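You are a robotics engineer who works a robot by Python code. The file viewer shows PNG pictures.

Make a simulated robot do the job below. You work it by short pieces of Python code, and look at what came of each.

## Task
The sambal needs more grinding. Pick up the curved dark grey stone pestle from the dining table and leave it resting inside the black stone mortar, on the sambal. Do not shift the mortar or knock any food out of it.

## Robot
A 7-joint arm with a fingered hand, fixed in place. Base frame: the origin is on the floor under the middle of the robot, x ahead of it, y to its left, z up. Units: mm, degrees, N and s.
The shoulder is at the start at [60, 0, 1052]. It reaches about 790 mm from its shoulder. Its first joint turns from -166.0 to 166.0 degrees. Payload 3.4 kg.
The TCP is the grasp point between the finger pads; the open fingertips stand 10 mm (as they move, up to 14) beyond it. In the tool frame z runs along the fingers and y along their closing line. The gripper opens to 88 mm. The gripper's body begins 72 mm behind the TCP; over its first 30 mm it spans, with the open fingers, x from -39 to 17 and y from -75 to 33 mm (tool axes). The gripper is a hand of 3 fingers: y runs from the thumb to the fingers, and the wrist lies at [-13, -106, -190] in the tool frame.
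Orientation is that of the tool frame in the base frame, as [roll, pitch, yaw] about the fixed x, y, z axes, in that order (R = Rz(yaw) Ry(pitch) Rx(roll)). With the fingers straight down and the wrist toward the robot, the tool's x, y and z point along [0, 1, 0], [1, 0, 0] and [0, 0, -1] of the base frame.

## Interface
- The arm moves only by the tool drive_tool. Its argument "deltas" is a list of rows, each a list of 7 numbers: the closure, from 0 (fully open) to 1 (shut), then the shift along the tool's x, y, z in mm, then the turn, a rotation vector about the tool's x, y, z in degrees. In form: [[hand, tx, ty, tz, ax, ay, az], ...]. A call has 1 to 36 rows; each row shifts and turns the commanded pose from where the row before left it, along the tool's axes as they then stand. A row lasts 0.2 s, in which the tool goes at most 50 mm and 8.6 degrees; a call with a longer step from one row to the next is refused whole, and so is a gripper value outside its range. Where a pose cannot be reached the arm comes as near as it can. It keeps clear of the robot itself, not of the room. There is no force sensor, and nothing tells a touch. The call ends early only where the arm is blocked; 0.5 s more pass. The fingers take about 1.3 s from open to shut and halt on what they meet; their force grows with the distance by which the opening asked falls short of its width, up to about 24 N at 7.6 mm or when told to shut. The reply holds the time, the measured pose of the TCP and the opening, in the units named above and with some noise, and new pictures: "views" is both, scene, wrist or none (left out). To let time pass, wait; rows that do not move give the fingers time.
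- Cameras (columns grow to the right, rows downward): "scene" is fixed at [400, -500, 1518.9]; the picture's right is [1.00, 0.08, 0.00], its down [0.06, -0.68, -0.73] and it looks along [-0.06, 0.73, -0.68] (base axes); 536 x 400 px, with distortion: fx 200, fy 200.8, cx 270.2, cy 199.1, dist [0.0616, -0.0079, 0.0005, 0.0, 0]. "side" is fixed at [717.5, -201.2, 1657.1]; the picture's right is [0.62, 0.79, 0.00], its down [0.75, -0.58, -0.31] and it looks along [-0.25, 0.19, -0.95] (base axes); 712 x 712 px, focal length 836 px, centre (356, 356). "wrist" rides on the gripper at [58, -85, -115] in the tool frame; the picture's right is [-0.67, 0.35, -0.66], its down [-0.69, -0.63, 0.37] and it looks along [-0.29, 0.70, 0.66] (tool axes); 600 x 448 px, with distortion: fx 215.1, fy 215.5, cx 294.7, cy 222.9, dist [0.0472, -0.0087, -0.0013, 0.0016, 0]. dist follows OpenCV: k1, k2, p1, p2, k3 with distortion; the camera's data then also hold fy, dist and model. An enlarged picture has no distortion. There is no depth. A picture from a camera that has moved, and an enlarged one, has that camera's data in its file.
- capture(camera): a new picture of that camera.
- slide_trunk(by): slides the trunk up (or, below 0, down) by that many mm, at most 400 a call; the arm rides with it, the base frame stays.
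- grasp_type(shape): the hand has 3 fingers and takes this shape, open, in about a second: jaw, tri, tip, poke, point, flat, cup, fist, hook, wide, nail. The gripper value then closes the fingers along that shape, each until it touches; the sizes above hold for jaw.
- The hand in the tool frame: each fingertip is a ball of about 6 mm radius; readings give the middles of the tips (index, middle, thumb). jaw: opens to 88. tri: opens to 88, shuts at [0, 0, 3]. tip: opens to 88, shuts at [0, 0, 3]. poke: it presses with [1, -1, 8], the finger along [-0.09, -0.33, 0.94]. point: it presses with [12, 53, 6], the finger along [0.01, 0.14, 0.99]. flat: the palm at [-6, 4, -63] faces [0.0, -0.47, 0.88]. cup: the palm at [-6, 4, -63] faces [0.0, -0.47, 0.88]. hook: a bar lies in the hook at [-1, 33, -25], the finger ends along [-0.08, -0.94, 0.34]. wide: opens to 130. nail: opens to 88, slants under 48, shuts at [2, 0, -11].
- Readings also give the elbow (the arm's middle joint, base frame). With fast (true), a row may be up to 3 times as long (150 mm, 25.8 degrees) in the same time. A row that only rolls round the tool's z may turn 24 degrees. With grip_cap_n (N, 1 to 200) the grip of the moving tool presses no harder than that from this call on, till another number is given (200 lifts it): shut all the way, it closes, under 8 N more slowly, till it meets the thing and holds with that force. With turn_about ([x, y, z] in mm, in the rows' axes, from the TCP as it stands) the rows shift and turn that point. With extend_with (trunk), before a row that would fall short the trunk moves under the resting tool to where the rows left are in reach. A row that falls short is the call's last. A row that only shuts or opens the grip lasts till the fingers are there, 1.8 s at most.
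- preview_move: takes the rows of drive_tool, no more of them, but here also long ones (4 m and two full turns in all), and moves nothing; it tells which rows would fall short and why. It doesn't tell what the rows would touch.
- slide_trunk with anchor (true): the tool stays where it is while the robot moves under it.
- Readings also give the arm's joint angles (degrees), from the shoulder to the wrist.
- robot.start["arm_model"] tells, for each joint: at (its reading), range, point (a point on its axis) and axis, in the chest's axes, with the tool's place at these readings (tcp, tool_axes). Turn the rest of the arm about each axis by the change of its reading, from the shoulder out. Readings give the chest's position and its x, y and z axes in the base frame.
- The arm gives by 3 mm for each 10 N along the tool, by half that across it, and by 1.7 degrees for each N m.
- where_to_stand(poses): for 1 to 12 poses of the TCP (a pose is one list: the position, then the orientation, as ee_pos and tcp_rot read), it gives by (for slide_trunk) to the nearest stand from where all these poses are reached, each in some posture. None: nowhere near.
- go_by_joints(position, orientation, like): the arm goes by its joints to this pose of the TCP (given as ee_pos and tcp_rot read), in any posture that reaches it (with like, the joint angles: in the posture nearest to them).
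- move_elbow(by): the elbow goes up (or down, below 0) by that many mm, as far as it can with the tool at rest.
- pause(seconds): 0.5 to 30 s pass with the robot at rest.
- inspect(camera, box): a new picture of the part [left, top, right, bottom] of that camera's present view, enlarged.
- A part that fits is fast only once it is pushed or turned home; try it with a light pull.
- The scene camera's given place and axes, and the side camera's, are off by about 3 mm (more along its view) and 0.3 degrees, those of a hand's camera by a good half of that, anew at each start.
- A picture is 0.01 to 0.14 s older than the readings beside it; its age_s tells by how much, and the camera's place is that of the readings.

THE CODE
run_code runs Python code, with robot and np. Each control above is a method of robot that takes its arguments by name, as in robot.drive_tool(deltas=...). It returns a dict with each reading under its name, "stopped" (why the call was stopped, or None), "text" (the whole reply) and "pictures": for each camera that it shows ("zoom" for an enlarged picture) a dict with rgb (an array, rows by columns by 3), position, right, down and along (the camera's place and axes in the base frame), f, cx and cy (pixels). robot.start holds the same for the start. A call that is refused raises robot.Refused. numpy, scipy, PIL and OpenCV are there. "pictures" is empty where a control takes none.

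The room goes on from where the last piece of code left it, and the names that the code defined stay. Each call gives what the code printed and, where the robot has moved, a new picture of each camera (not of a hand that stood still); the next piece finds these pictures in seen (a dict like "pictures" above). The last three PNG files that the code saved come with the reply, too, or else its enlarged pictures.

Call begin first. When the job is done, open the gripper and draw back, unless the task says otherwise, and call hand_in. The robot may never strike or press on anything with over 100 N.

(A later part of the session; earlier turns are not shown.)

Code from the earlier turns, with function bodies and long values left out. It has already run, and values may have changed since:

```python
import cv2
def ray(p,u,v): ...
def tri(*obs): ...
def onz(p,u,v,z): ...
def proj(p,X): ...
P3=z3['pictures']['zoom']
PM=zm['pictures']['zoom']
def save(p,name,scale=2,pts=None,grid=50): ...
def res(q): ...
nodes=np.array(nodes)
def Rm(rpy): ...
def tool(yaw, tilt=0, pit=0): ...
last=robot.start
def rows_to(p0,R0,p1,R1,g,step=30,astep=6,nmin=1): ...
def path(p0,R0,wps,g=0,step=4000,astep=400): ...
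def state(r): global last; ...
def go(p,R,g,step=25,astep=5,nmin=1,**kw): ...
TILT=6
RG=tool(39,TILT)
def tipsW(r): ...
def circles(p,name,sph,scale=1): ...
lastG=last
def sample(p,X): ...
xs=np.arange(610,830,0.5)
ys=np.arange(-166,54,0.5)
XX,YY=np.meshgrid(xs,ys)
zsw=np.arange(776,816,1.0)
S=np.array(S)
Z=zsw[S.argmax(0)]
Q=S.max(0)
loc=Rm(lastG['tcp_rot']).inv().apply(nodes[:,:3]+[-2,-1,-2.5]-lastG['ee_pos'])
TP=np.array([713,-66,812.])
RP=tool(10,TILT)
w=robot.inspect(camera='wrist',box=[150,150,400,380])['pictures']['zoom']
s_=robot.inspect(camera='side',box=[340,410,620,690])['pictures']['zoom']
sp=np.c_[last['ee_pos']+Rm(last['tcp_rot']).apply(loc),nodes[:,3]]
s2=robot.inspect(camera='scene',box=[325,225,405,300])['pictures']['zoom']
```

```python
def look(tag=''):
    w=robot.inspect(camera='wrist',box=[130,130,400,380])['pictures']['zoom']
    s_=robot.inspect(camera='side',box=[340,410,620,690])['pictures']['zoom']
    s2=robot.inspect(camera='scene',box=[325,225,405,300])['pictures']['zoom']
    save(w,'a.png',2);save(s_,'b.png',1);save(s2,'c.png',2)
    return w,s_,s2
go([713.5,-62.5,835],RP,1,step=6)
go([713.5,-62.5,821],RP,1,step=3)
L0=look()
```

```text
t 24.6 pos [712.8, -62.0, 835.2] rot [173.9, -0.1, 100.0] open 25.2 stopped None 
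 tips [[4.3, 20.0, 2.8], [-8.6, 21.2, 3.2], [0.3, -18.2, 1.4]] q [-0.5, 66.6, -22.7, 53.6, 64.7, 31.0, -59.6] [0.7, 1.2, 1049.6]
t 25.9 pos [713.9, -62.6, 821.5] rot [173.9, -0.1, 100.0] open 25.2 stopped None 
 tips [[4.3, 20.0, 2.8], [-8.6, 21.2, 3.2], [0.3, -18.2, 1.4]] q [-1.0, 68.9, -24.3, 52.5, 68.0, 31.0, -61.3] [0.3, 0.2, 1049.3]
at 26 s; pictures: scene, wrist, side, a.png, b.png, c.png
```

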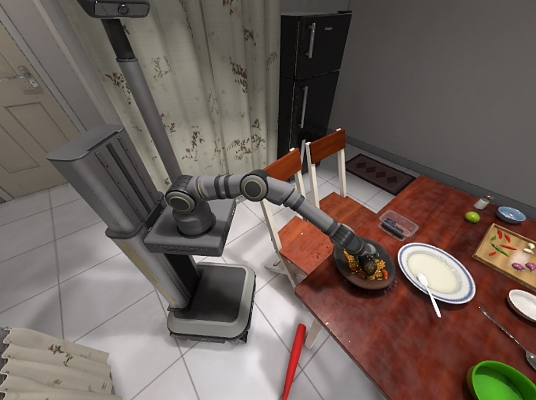

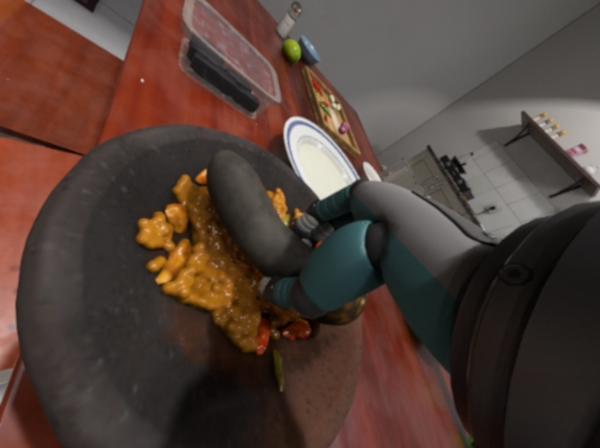

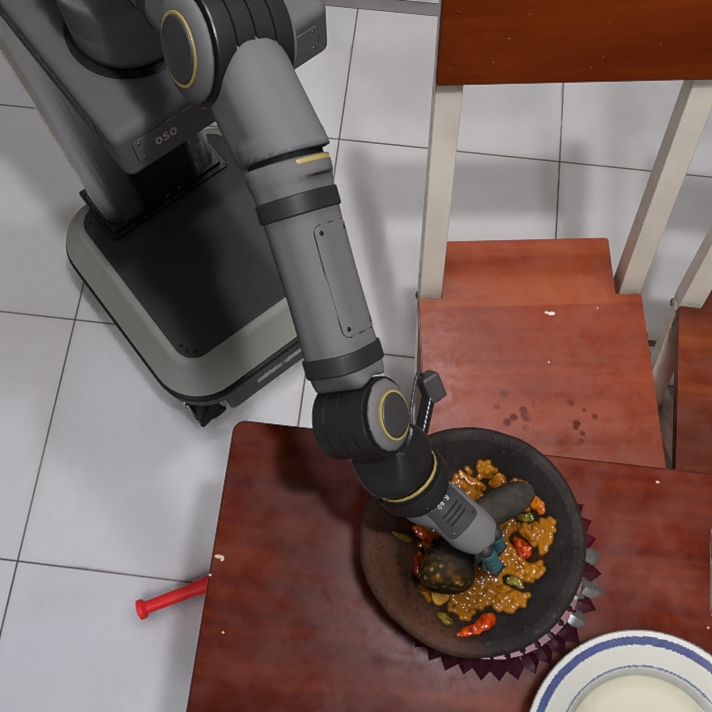

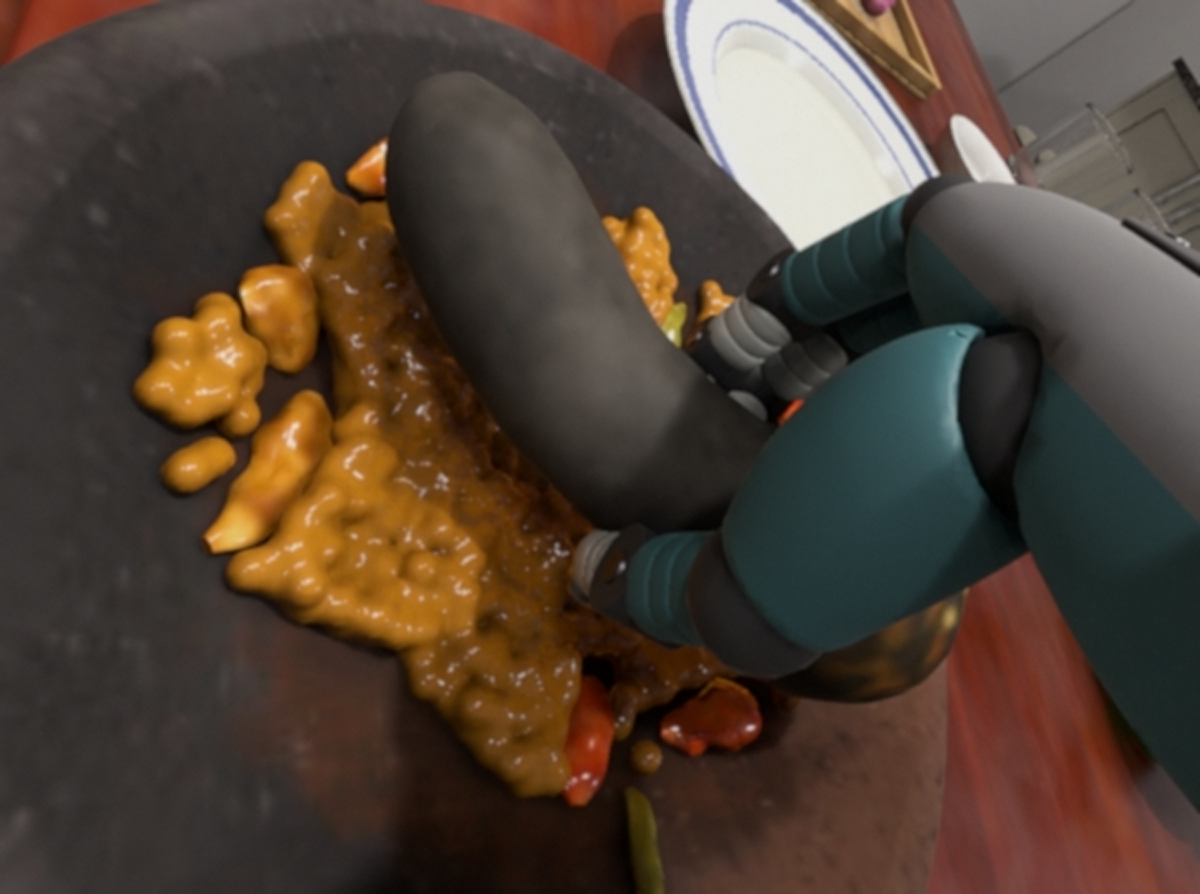

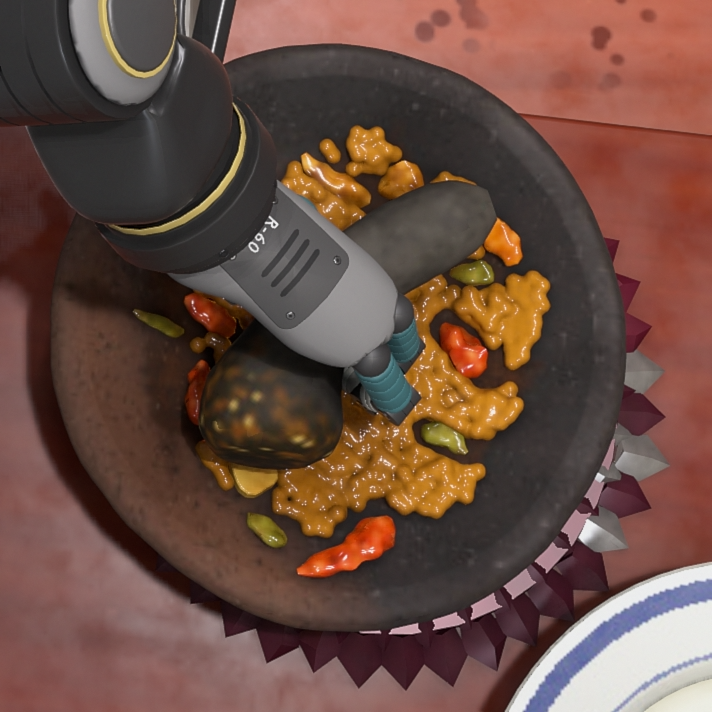

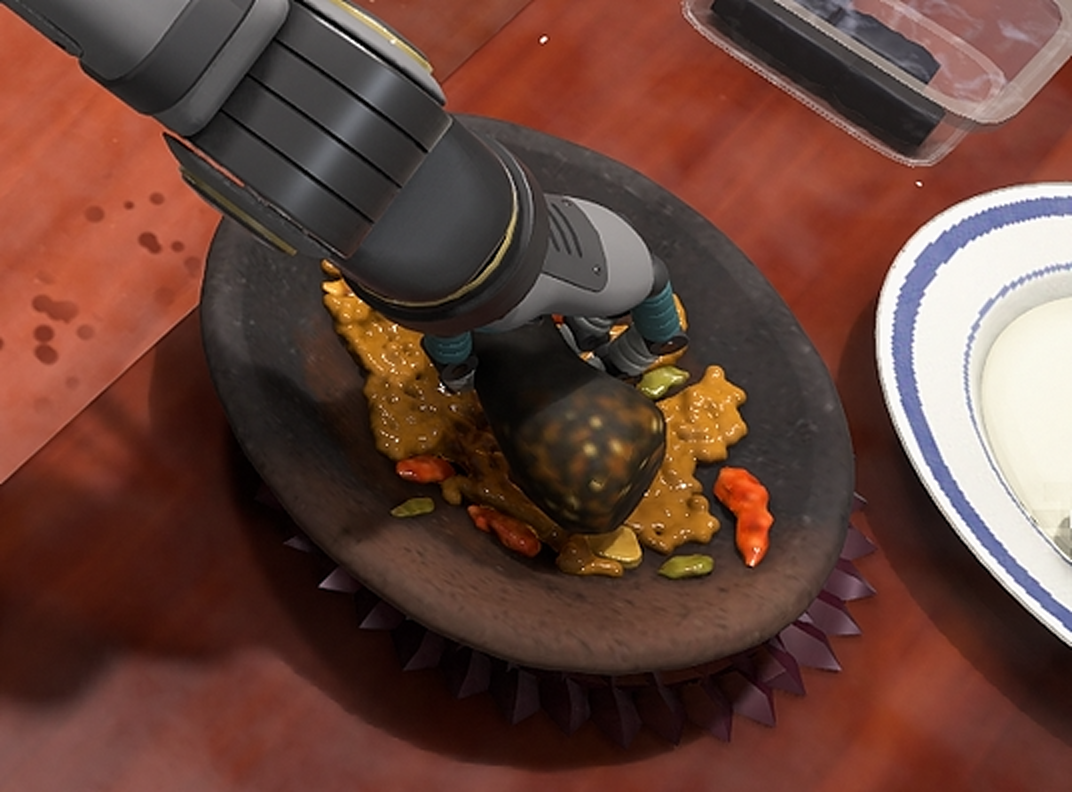

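```python
def down(d,g=1):
    v=Rm(last['tcp_rot']).inv().apply([0,0,-d/2])
    r=robot.drive_tool(deltas=[[g,*map(float,v),0,0,0]]*2);state(r)
def shift(a,b,box):
    x0,y0,x1,y1=box
    A=cv2.cvtColor(np.ascontiguousarray(a['rgb']),cv2.COLOR_RGB2GRAY).astype(np.float32);B=cv2.cvtColor(np.ascontiguousarray(b['rgb']),cv2.COLOR_RGB2GRAY).astype(np.float32)
    m=20
    c=cv2.matchTemplate(B[y0-m:y1+m,x0-m:x1+m],A[y0:y1,x0:x1],cv2.TM_CCOEFF_NORMED)
    _,q,_,l=cv2.minMaxLoc(c);return l[0]-m,l[1]-m,round(q,2)
for k in range(3):
    down(2)
    L=look()
    print(' tip in wrist',shift(L0[0],L[0],(205,28,275,75)),'head in wrist',shift(L0[0],L[0],(420,310,475,350)),'head in scene',shift(L0[2],L[2],(270,200,325,250)),'mortar',shift(L0[1],L[1],(540,400,660,540)))
```

```text
t 27.7 pos [714.5, -62.4, 818.3] rot [173.8, -0.1, 99.9] open 25.2 stopped None 
 tips [[4.3, 20.0, 2.8], [-8.6, 21.2, 3.2], [0.3, -18.2, 1.4]] q [-0.9, 69.2, -24.0, 52.3, 68.1, 30.8, -61.5] [0.3, 0.2, 1049.3]
 tip in wrist (0, 0, 0.97) head in wrist (0, 0, 0.99) head in scene (-1, 2, 0.97) mortar (0, 0, 1.0)
t 29.5 pos [714.4, -61.7, 817.9] rot [173.9, -0.1, 99.9] open 25.3 stopped None 
 tips [[3.8, 20.1, 2.6], [-10.4, 21.3, 2.4], [0.3, -18.2, 1.4]] q [-0.9, 69.4, -23.9, 52.3, 68.2, 30.6, -61.6] [0.3, 0.2, 1049.3]
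 tip in wrist (2, 1, 0.96) head in wrist (2, 2, 0.97) head in scene (-3, 2, 0.95) mortar (0, 0, 1.0)
t 30.7 pos [714.5, -62.4, 816.3] rot [173.9, -0.1, 99.9] open 25.3 stopped None 
 tips [[3.8, 20.1, 2.6], [-10.4, 21.3, 2.4], [0.3, -18.2, 1.4]] q [-0.7, 69.7, -23.8, 52.0, 68.2, 30.5, -61.6] [0.3, 0.2, 1049.3]
 tip in wrist (2, 1, 0.96) head in wrist (2, 2, 0.97) head in scene (-4, 4, 0.95) mortar (0, 0, 1.0)
at 31 s; pictures: scene, wrist, side, a.png, b.png, c.png
```

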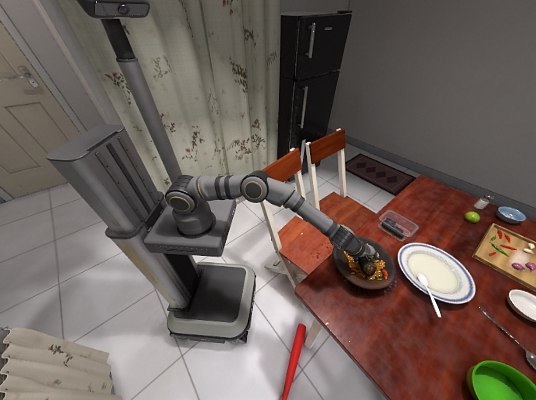

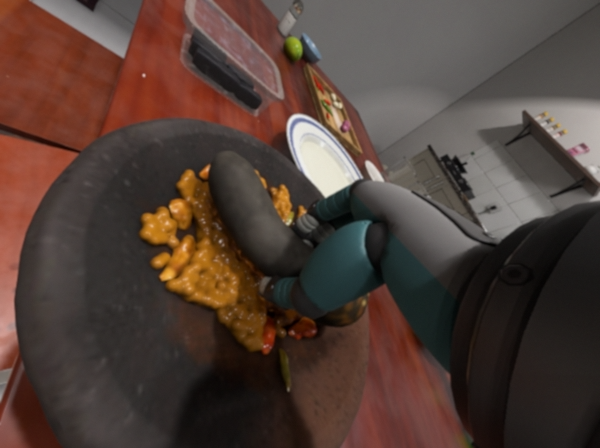

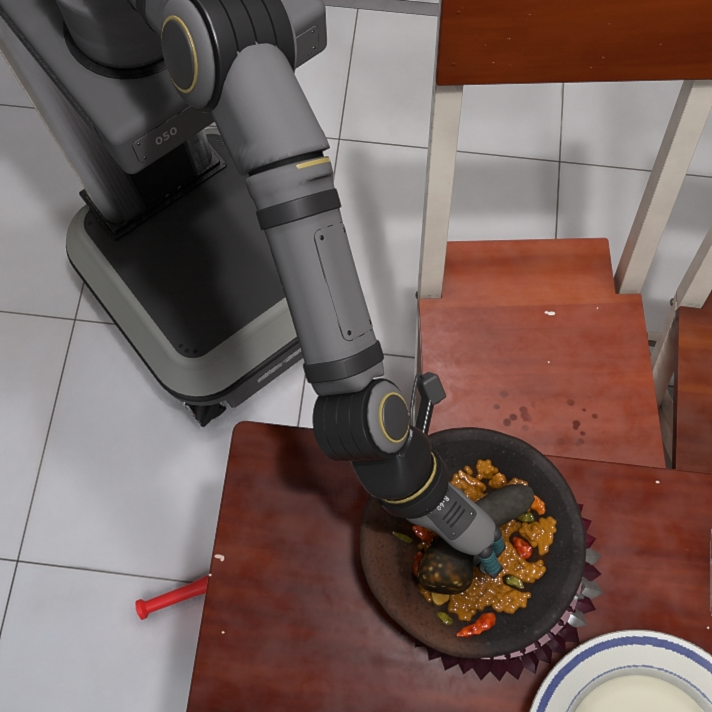

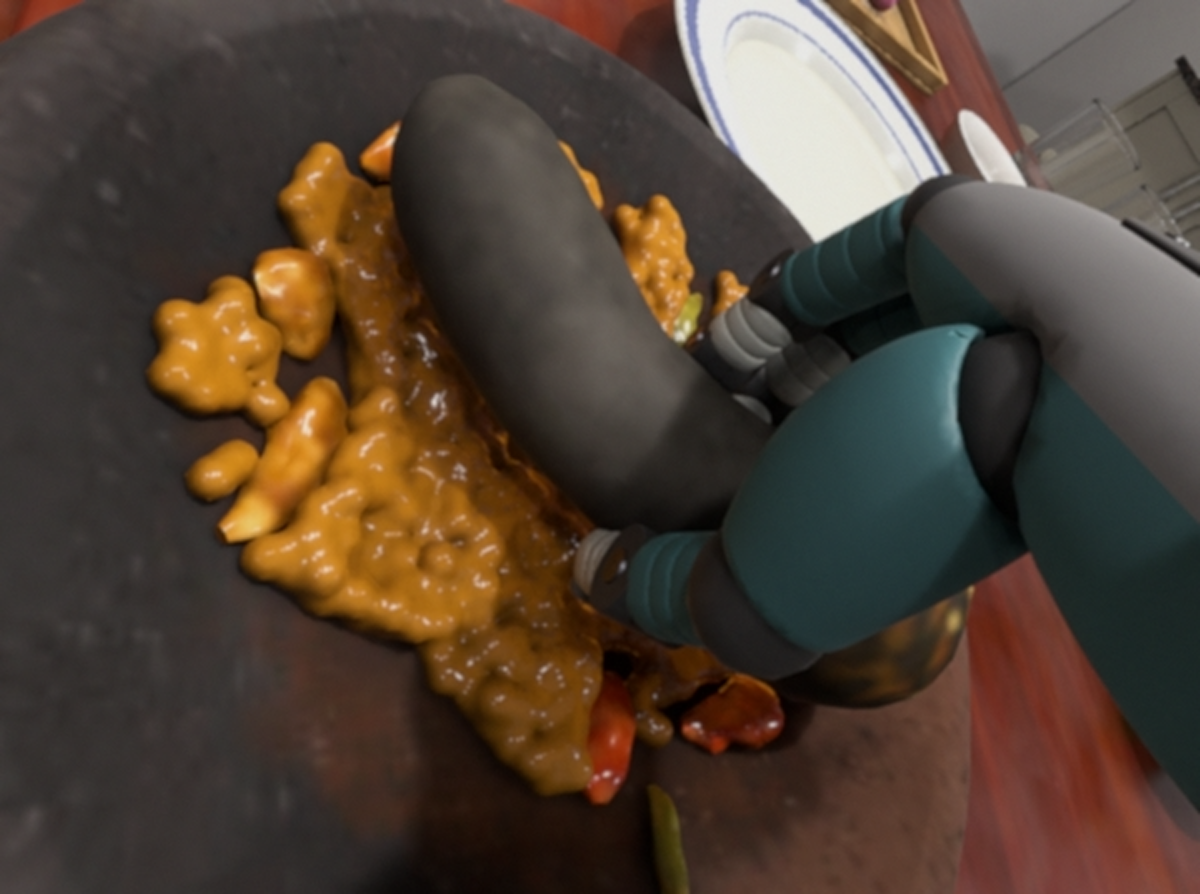

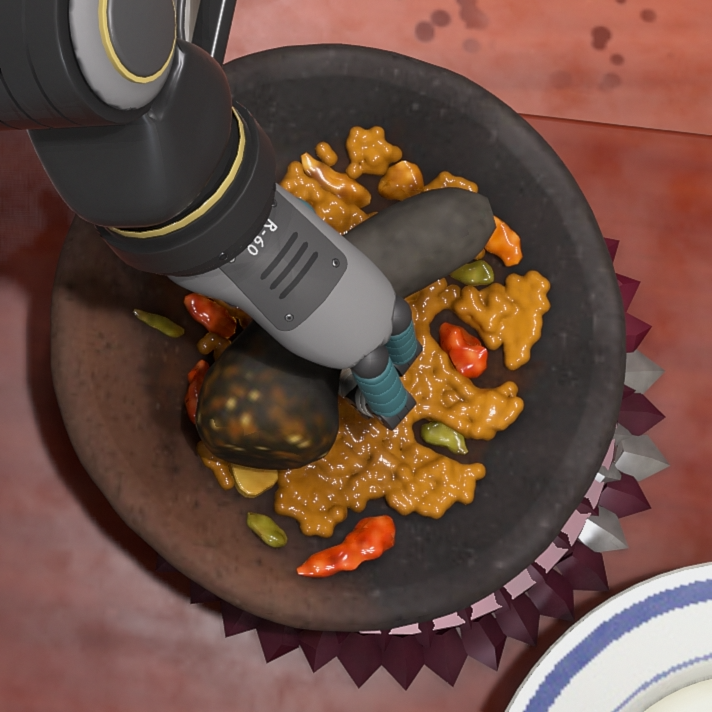

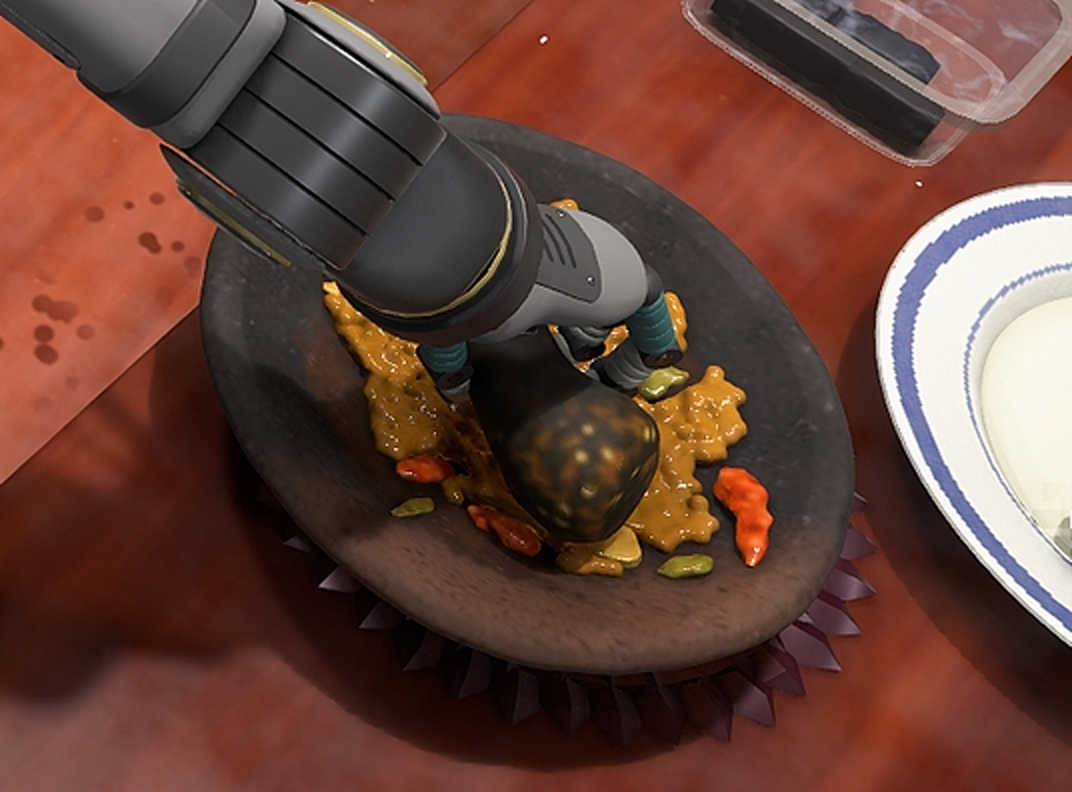

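```python
L1=L
for k in range(3):
    down(2)
    L=look()
    a=shift(L1[0],L[0],(205,28,275,75));b=shift(L1[0],L[0],(420,310,475,350))
    print(' tip in wrist',a,'head in wrist',b,'head in scene',shift(L1[2],L[2],(270,200,325,250)),'mortar',shift(L0[1],L[1],(540,400,660,540)))
    if np.hypot(*a[:2])>=5: break
```

```text
t 31.8 pos [715.0, -62.8, 813.5] rot [173.8, -0.1, 99.9] open 25.3 stopped None 
 tips [[3.8, 20.1, 2.6], [-10.4, 21.3, 2.4], [0.3, -18.2, 1.4]] q [-0.6, 69.9, -23.5, 52.0, 68.3, 30.3, -62.0] [0.3, 0.2, 1049.3]
 tip in wrist (2, -1, 0.79) head in wrist (0, 0, 1.0) head in scene (-1, 1, 0.95) mortar (0, 0, 1.0)
t 34.6 pos [713.9, -63.6, 811.2] rot [173.9, -0.1, 99.9] open 25.3 stopped None 
 tips [[3.8, 20.1, 2.6], [-10.4, 21.3, 2.4], [-1.8, -18.3, 1.6]] q [-0.5, 70.2, -23.4, 51.8, 68.4, 30.2, -62.1] [0.3, 0.2, 1049.3]
 tip in wrist (18, 5, 0.66) head in wrist (4, -4, 0.94) head in scene (1, 3, 0.91) mortar (0, 0, 1.0)
at 35 s; pictures: scene, wrist, side, a.png, b.png, c.png
```

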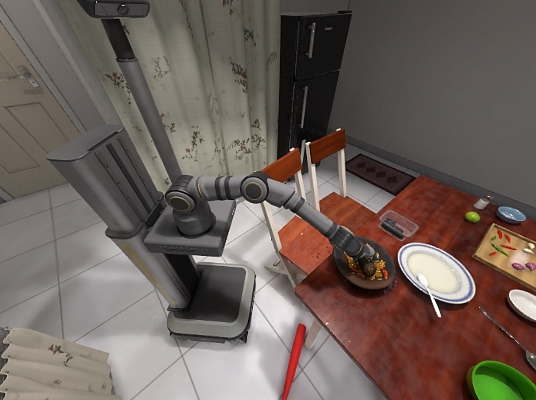

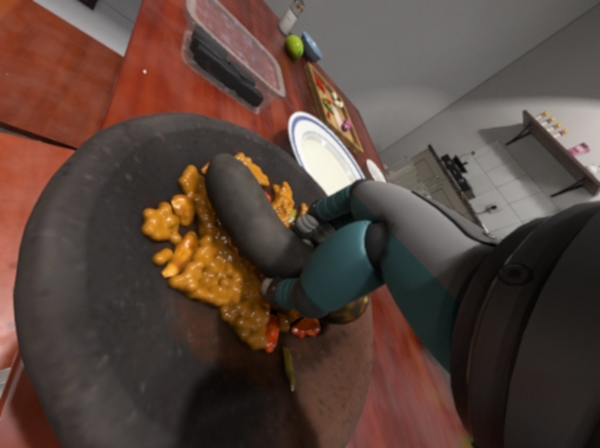

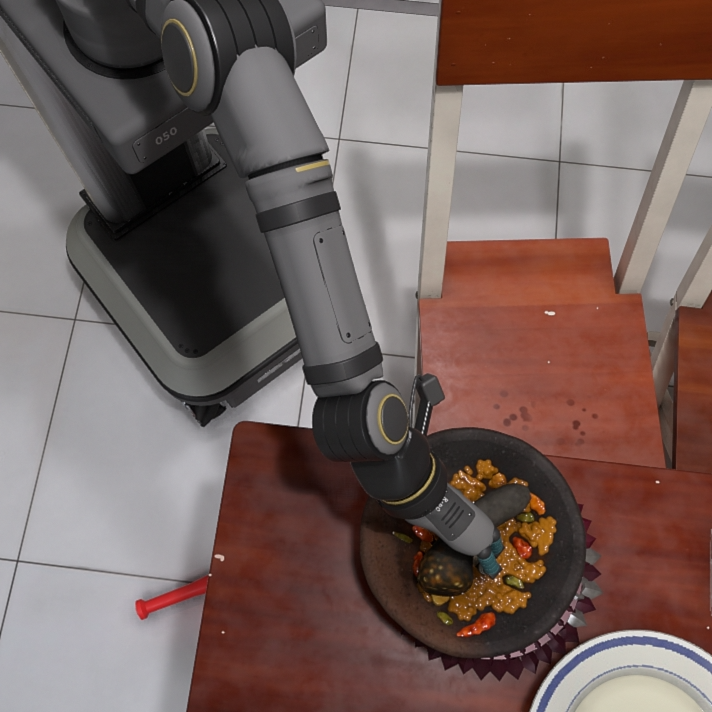

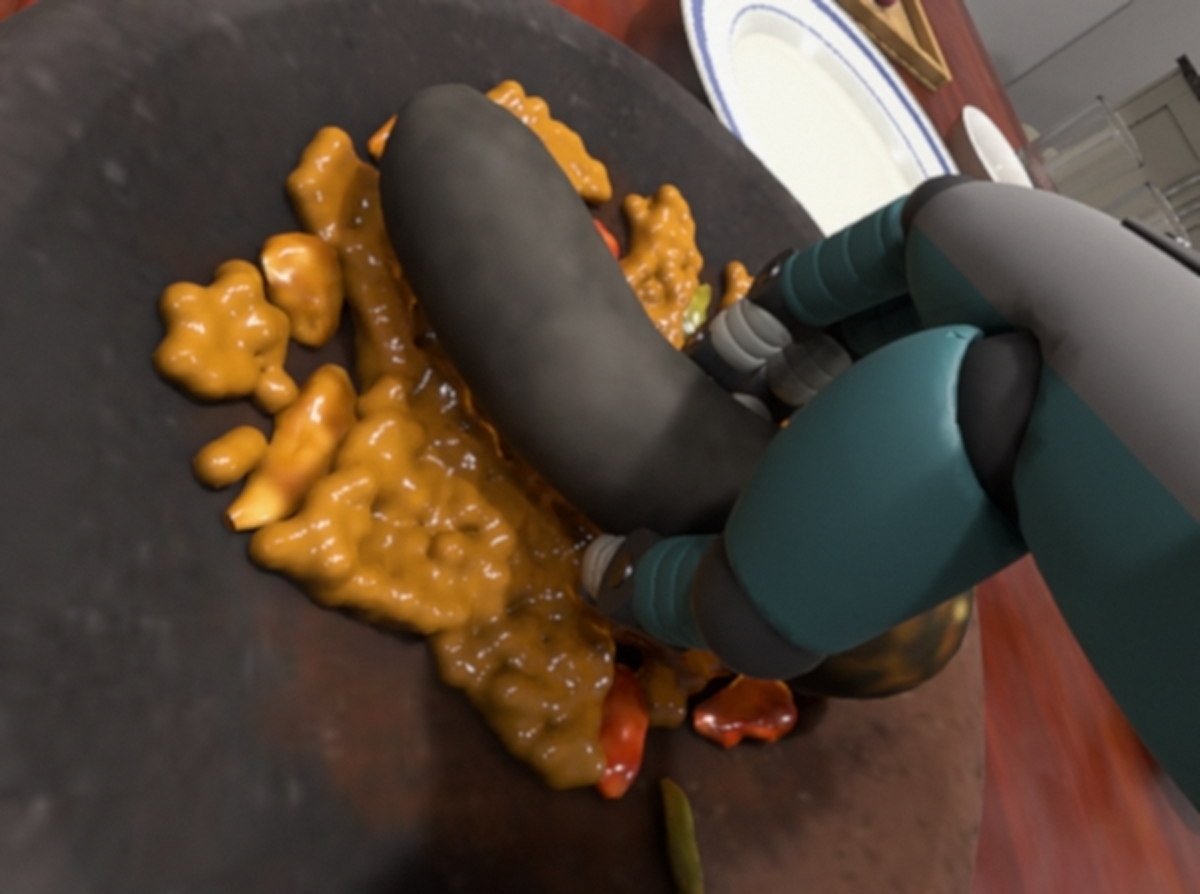

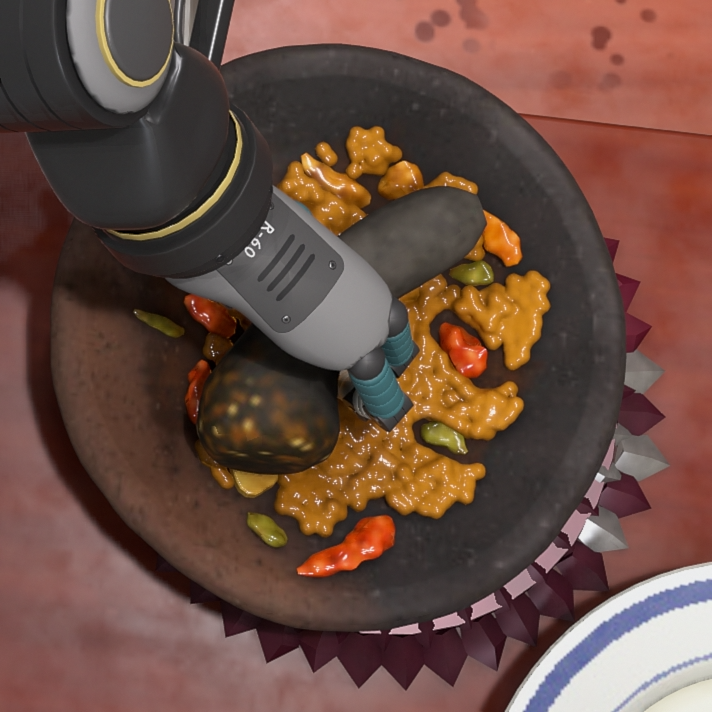

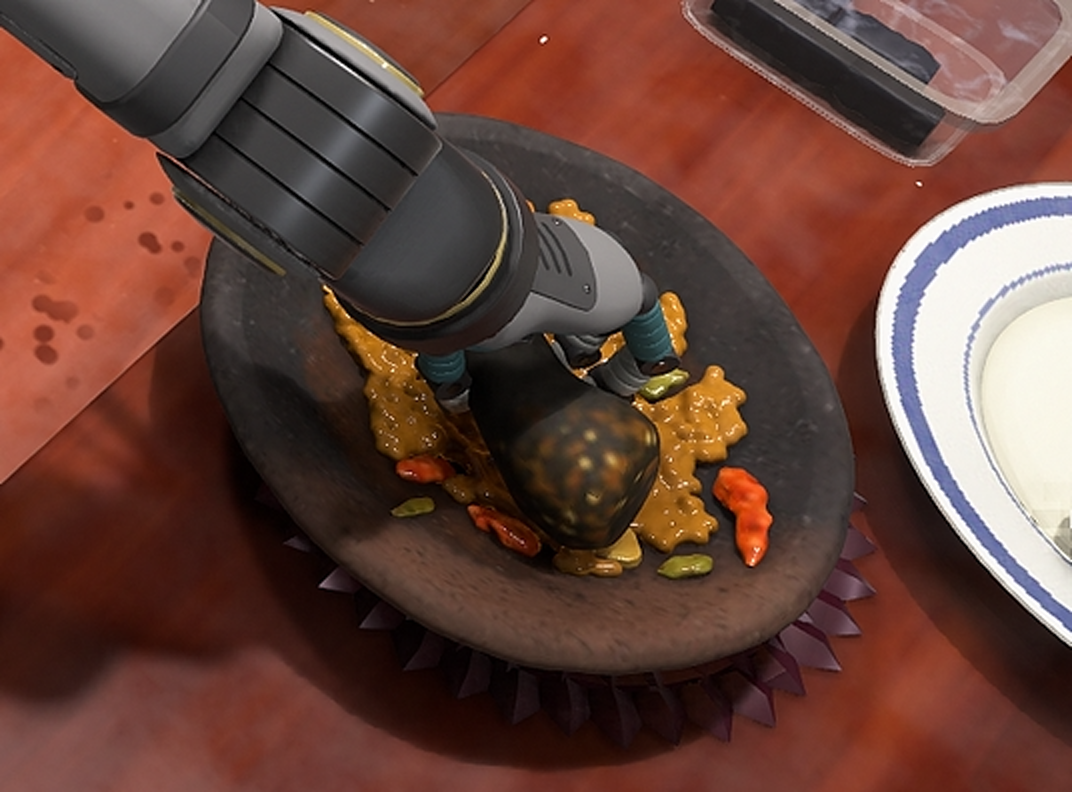

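```python
down(1.2)
state(robot.drive_tool(deltas=[[g,0,0,0,0,0,0] for g in (0.8,0.75,0.70,0.70,0.655,0.655,0.61,0.61,0.565,0.52,0.47)]))
state(robot.pause(seconds=1))
L=look()
```

```text
t 38.9 pos [713.5, -63.0, 810.4] rot [173.9, -0.1, 99.9] open 25.3 stopped None 
 tips [[3.8, 20.1, 2.6], [-9.3, 21.2, 2.6], [-0.6, -18.3, 2.1]] q [-0.5, 70.1, -23.3, 52.0, 68.5, 30.0, -62.4] [0.3, 0.2, 1049.3]
t 41.5 pos [713.6, -62.8, 810.5] rot [174.3, -0.1, 99.8] open 46.3 stopped None 
 tips [[5.4, 29.0, 2.6], [-9.2, 28.8, 2.5], [-0.1, -30.0, 3.9]] q [-0.7, 70.8, -24.0, 51.0, 67.7, 30.7, -60.8] [-0.1, 0.2, 1049.3]
t 42.6 pos [713.5, -62.8, 810.5] rot [174.3, -0.1, 99.8] open 46.7 stopped None 
 tips [[5.4, 29.0, 2.6], [-9.2, 28.8, 2.5], [-0.1, -30.0, 3.9]] q [-0.7, 70.8, -24.0, 51.0, 67.7, 30.7, -60.8] [-0.1, 0.2, 1049.3]
at 43 s; pictures: scene, wrist, side, a.png, b.png, c.png
```

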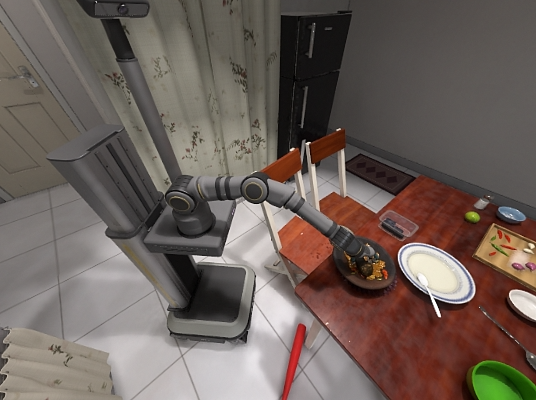

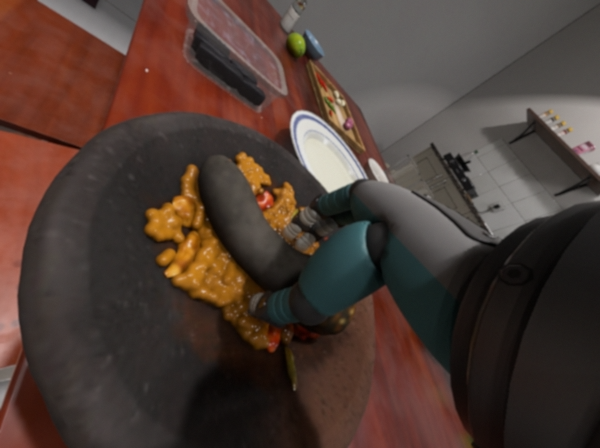

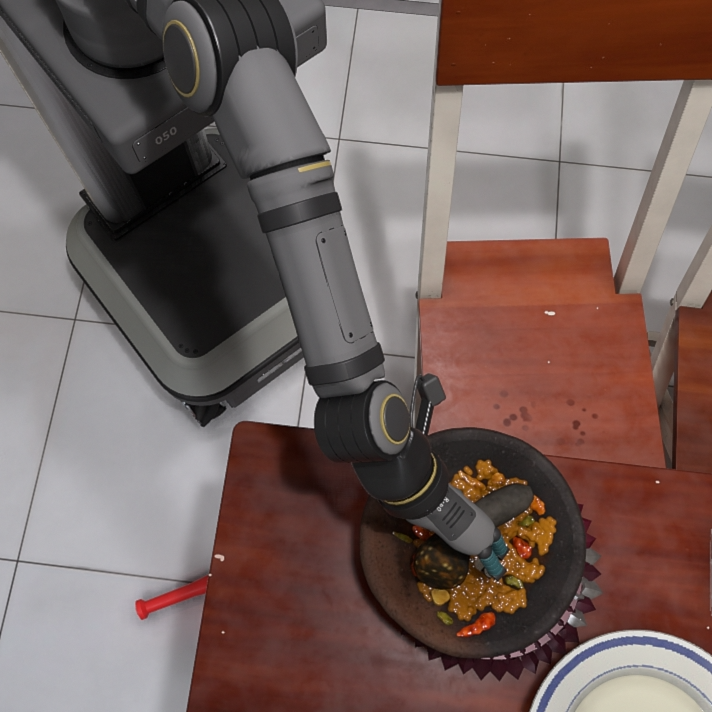

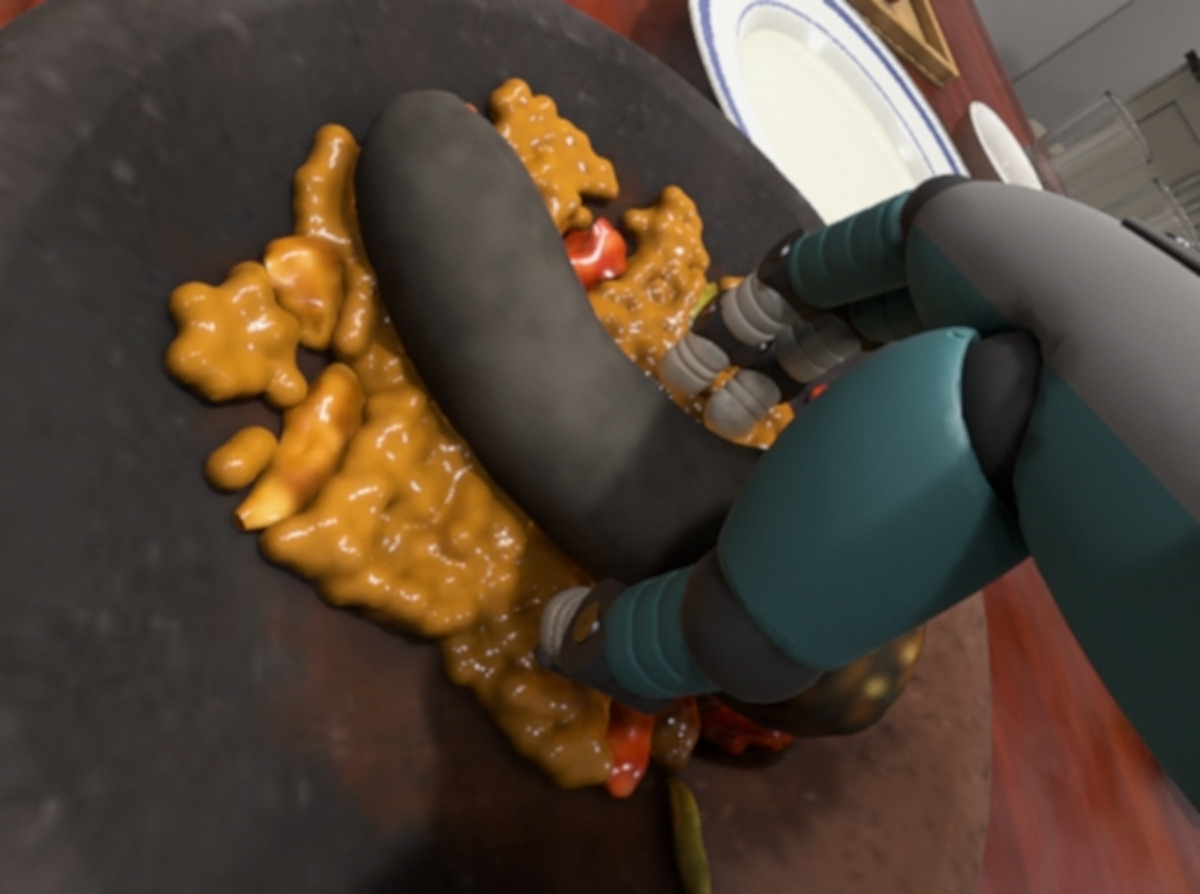

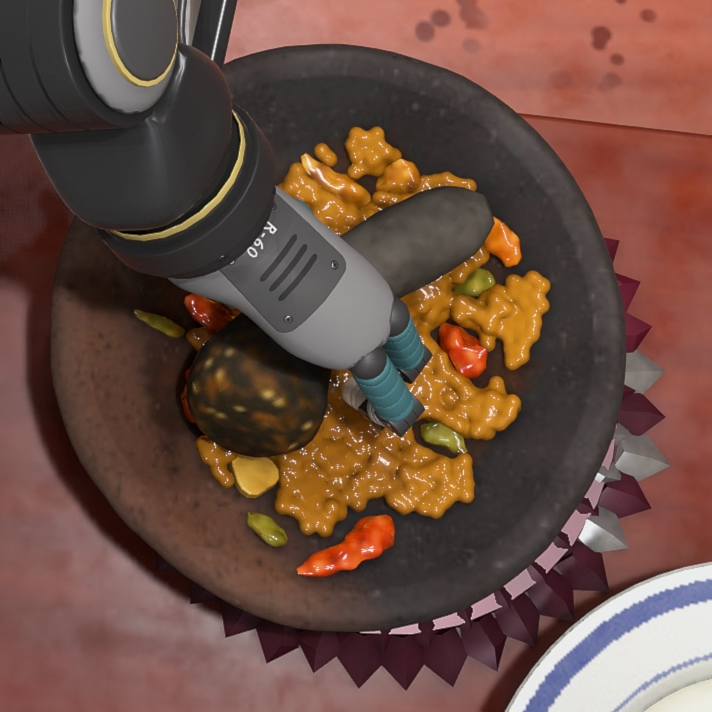

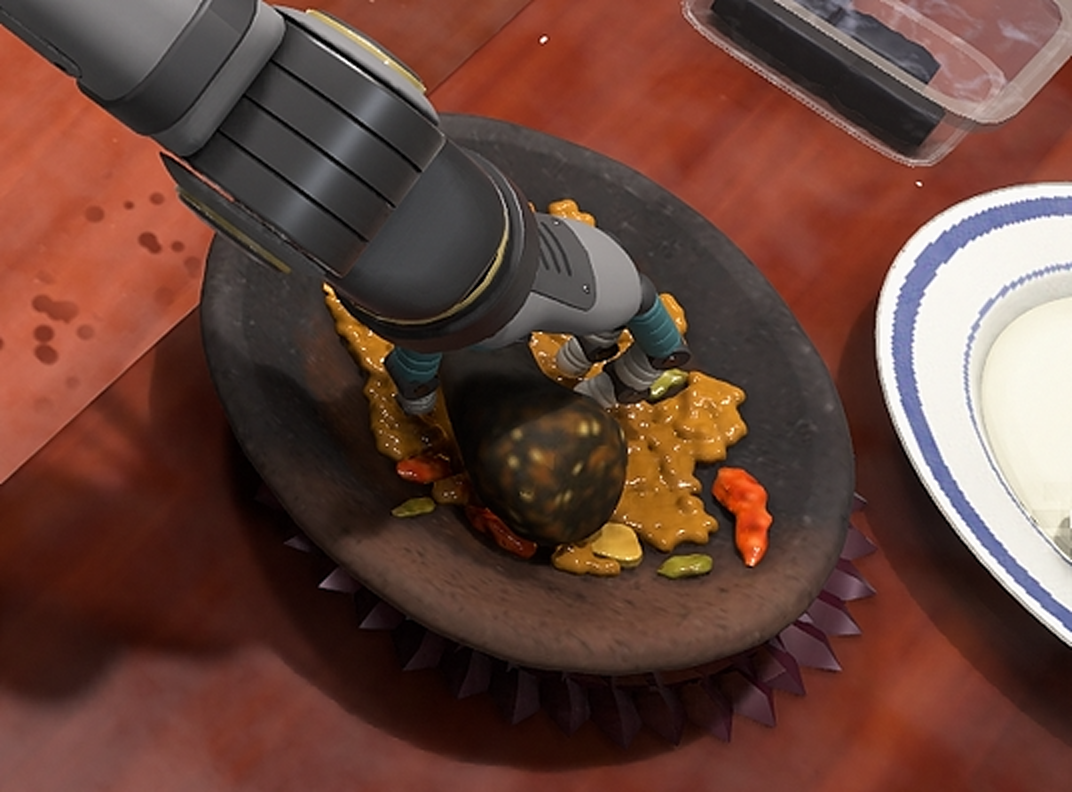

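```python
v=Rm(last['tcp_rot']).inv().apply([0,0,0.8])
state(robot.drive_tool(deltas=[[g,*map(float,v),0,0,0] for g in (0.43,0.39,0.35,0.31,0.27)]))
state(robot.pause(seconds=1))
L=look()
```

```text
t 47.6 pos [714.1, -63.9, 814.6] rot [174.3, -0.1, 99.8] open 64.6 stopped None 
 tips [[6.2, 37.9, 3.7], [-8.7, 38.2, 2.5], [0.6, -39.2, 2.7]] q [-0.8, 70.1, -24.2, 51.3, 67.4, 31.1, -60.5] [-0.1, 0.2, 1049.3]
t 48.6 pos [714.1, -64.0, 814.7] rot [174.3, -0.1, 99.8] open 64.7 stopped None 
 tips [[6.2, 37.9, 3.7], [-8.7, 38.2, 2.5], [0.6, -39.2, 2.7]] q [-0.8, 70.1, -24.2, 51.3, 67.4, 31.1, -60.5] [-0.1, 0.2, 1049.3]
at 49 s; pictures: scene, wrist, side, a.png, b.png, c.png
```

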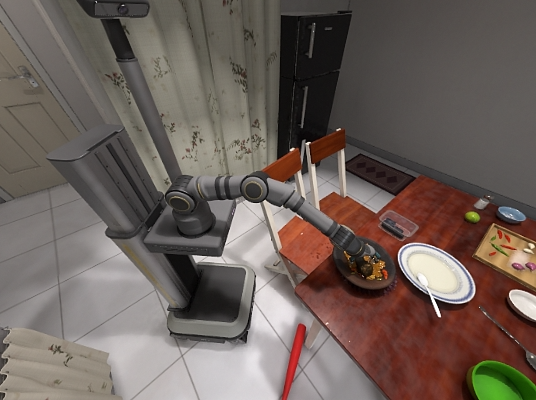

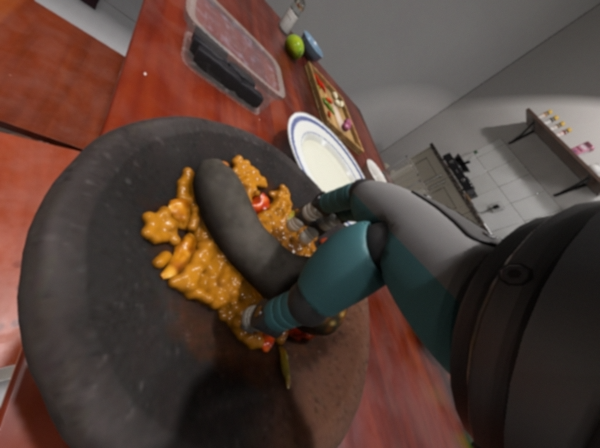

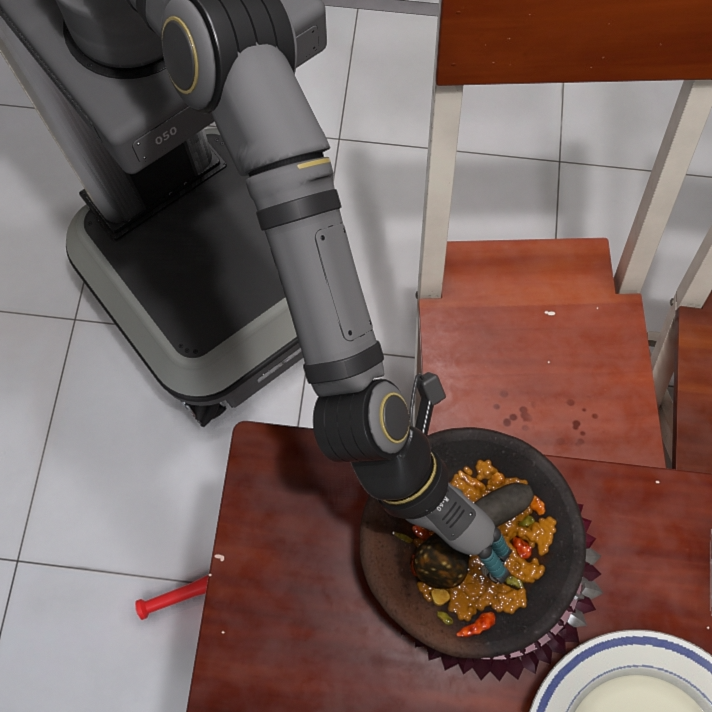

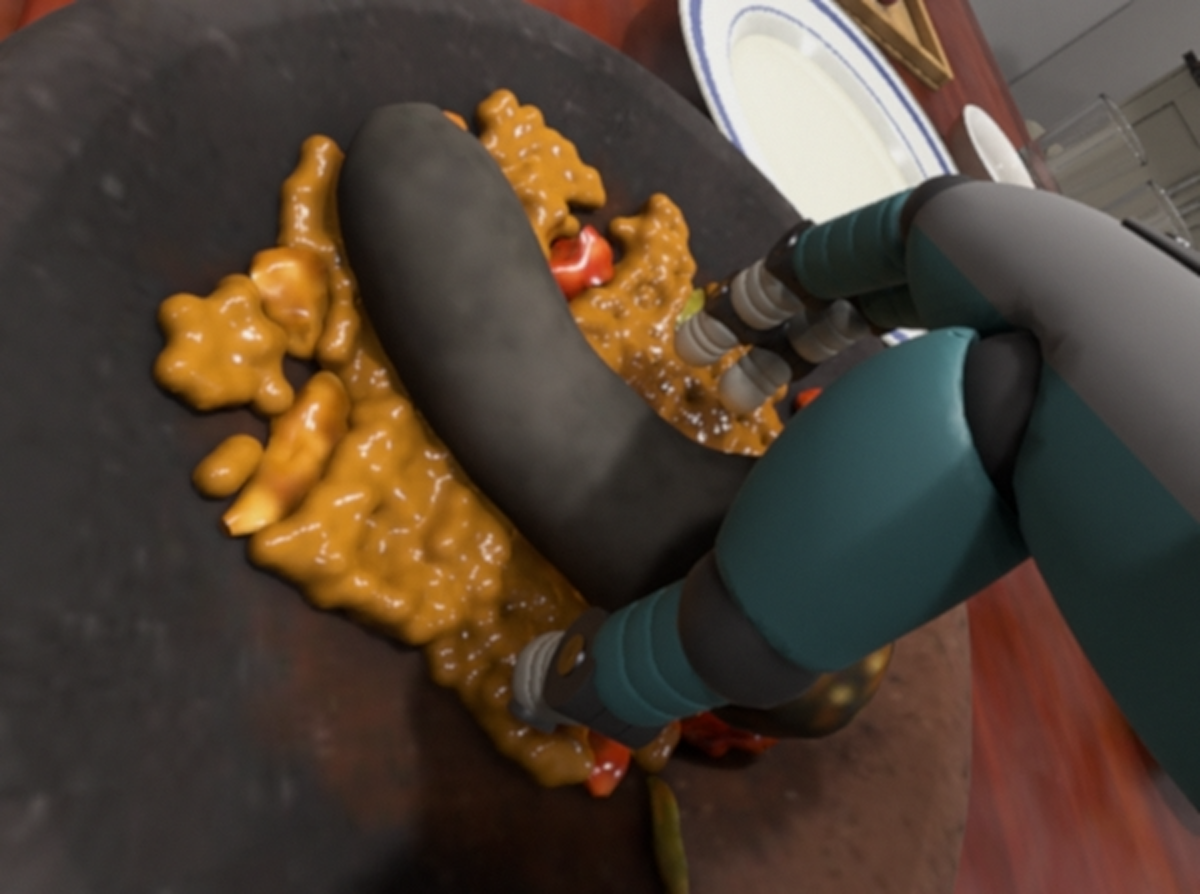

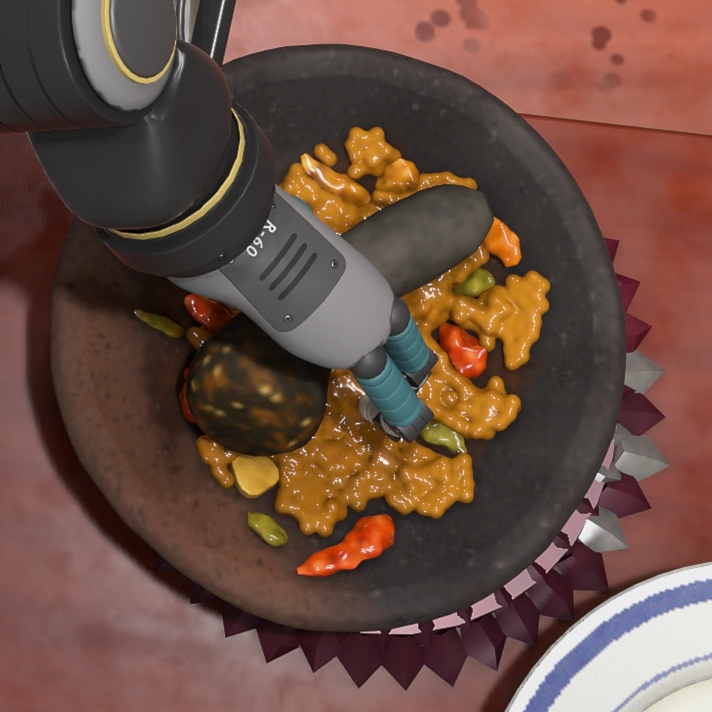

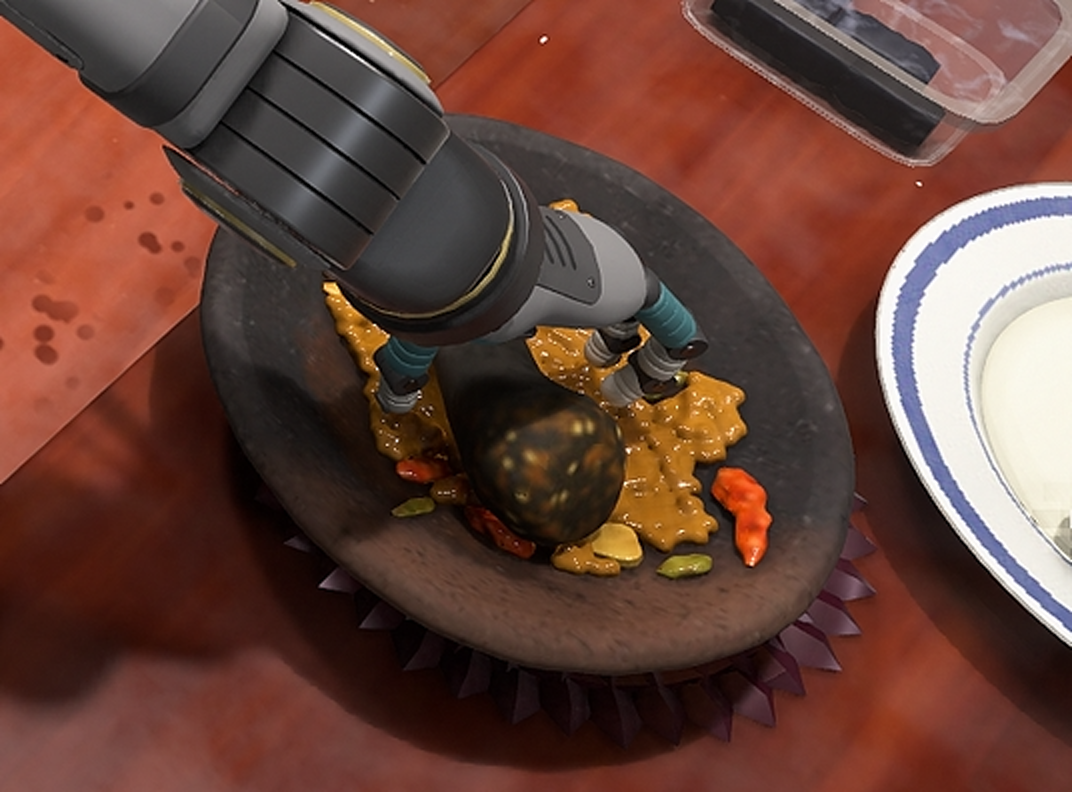

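```python
go([713,-63.5,845],RP,0.27,step=4)
go([711,-63.5,890],RP,0.27,step=10)
L=look()
```

```text
t 54.5 pos [713.4, -63.5, 845.2] rot [173.7, 0.0, 100.4] open 64.7 stopped None 
 tips [[6.2, 37.9, 3.7], [-8.7, 38.2, 2.5], [0.6, -39.2, 2.7]] q [-1.5, 65.9, -24.9, 53.7, 65.9, 32.7, -59.6] [-0.1, 0.2, 1049.3]
t 56.0 pos [710.5, -62.0, 889.5] rot [174.2, 0.1, 100.0] open 64.7 stopped None 
 tips [[6.2, 37.9, 3.7], [-8.7, 38.2, 2.5], [0.6, -39.2, 2.7]] q [-3.3, 60.9, -28.0, 55.0, 62.0, 36.4, -54.1] [-0.1, 0.2, 1049.3]
at 56 s; pictures: scene, wrist, side, a.png, b.png, c.png
```

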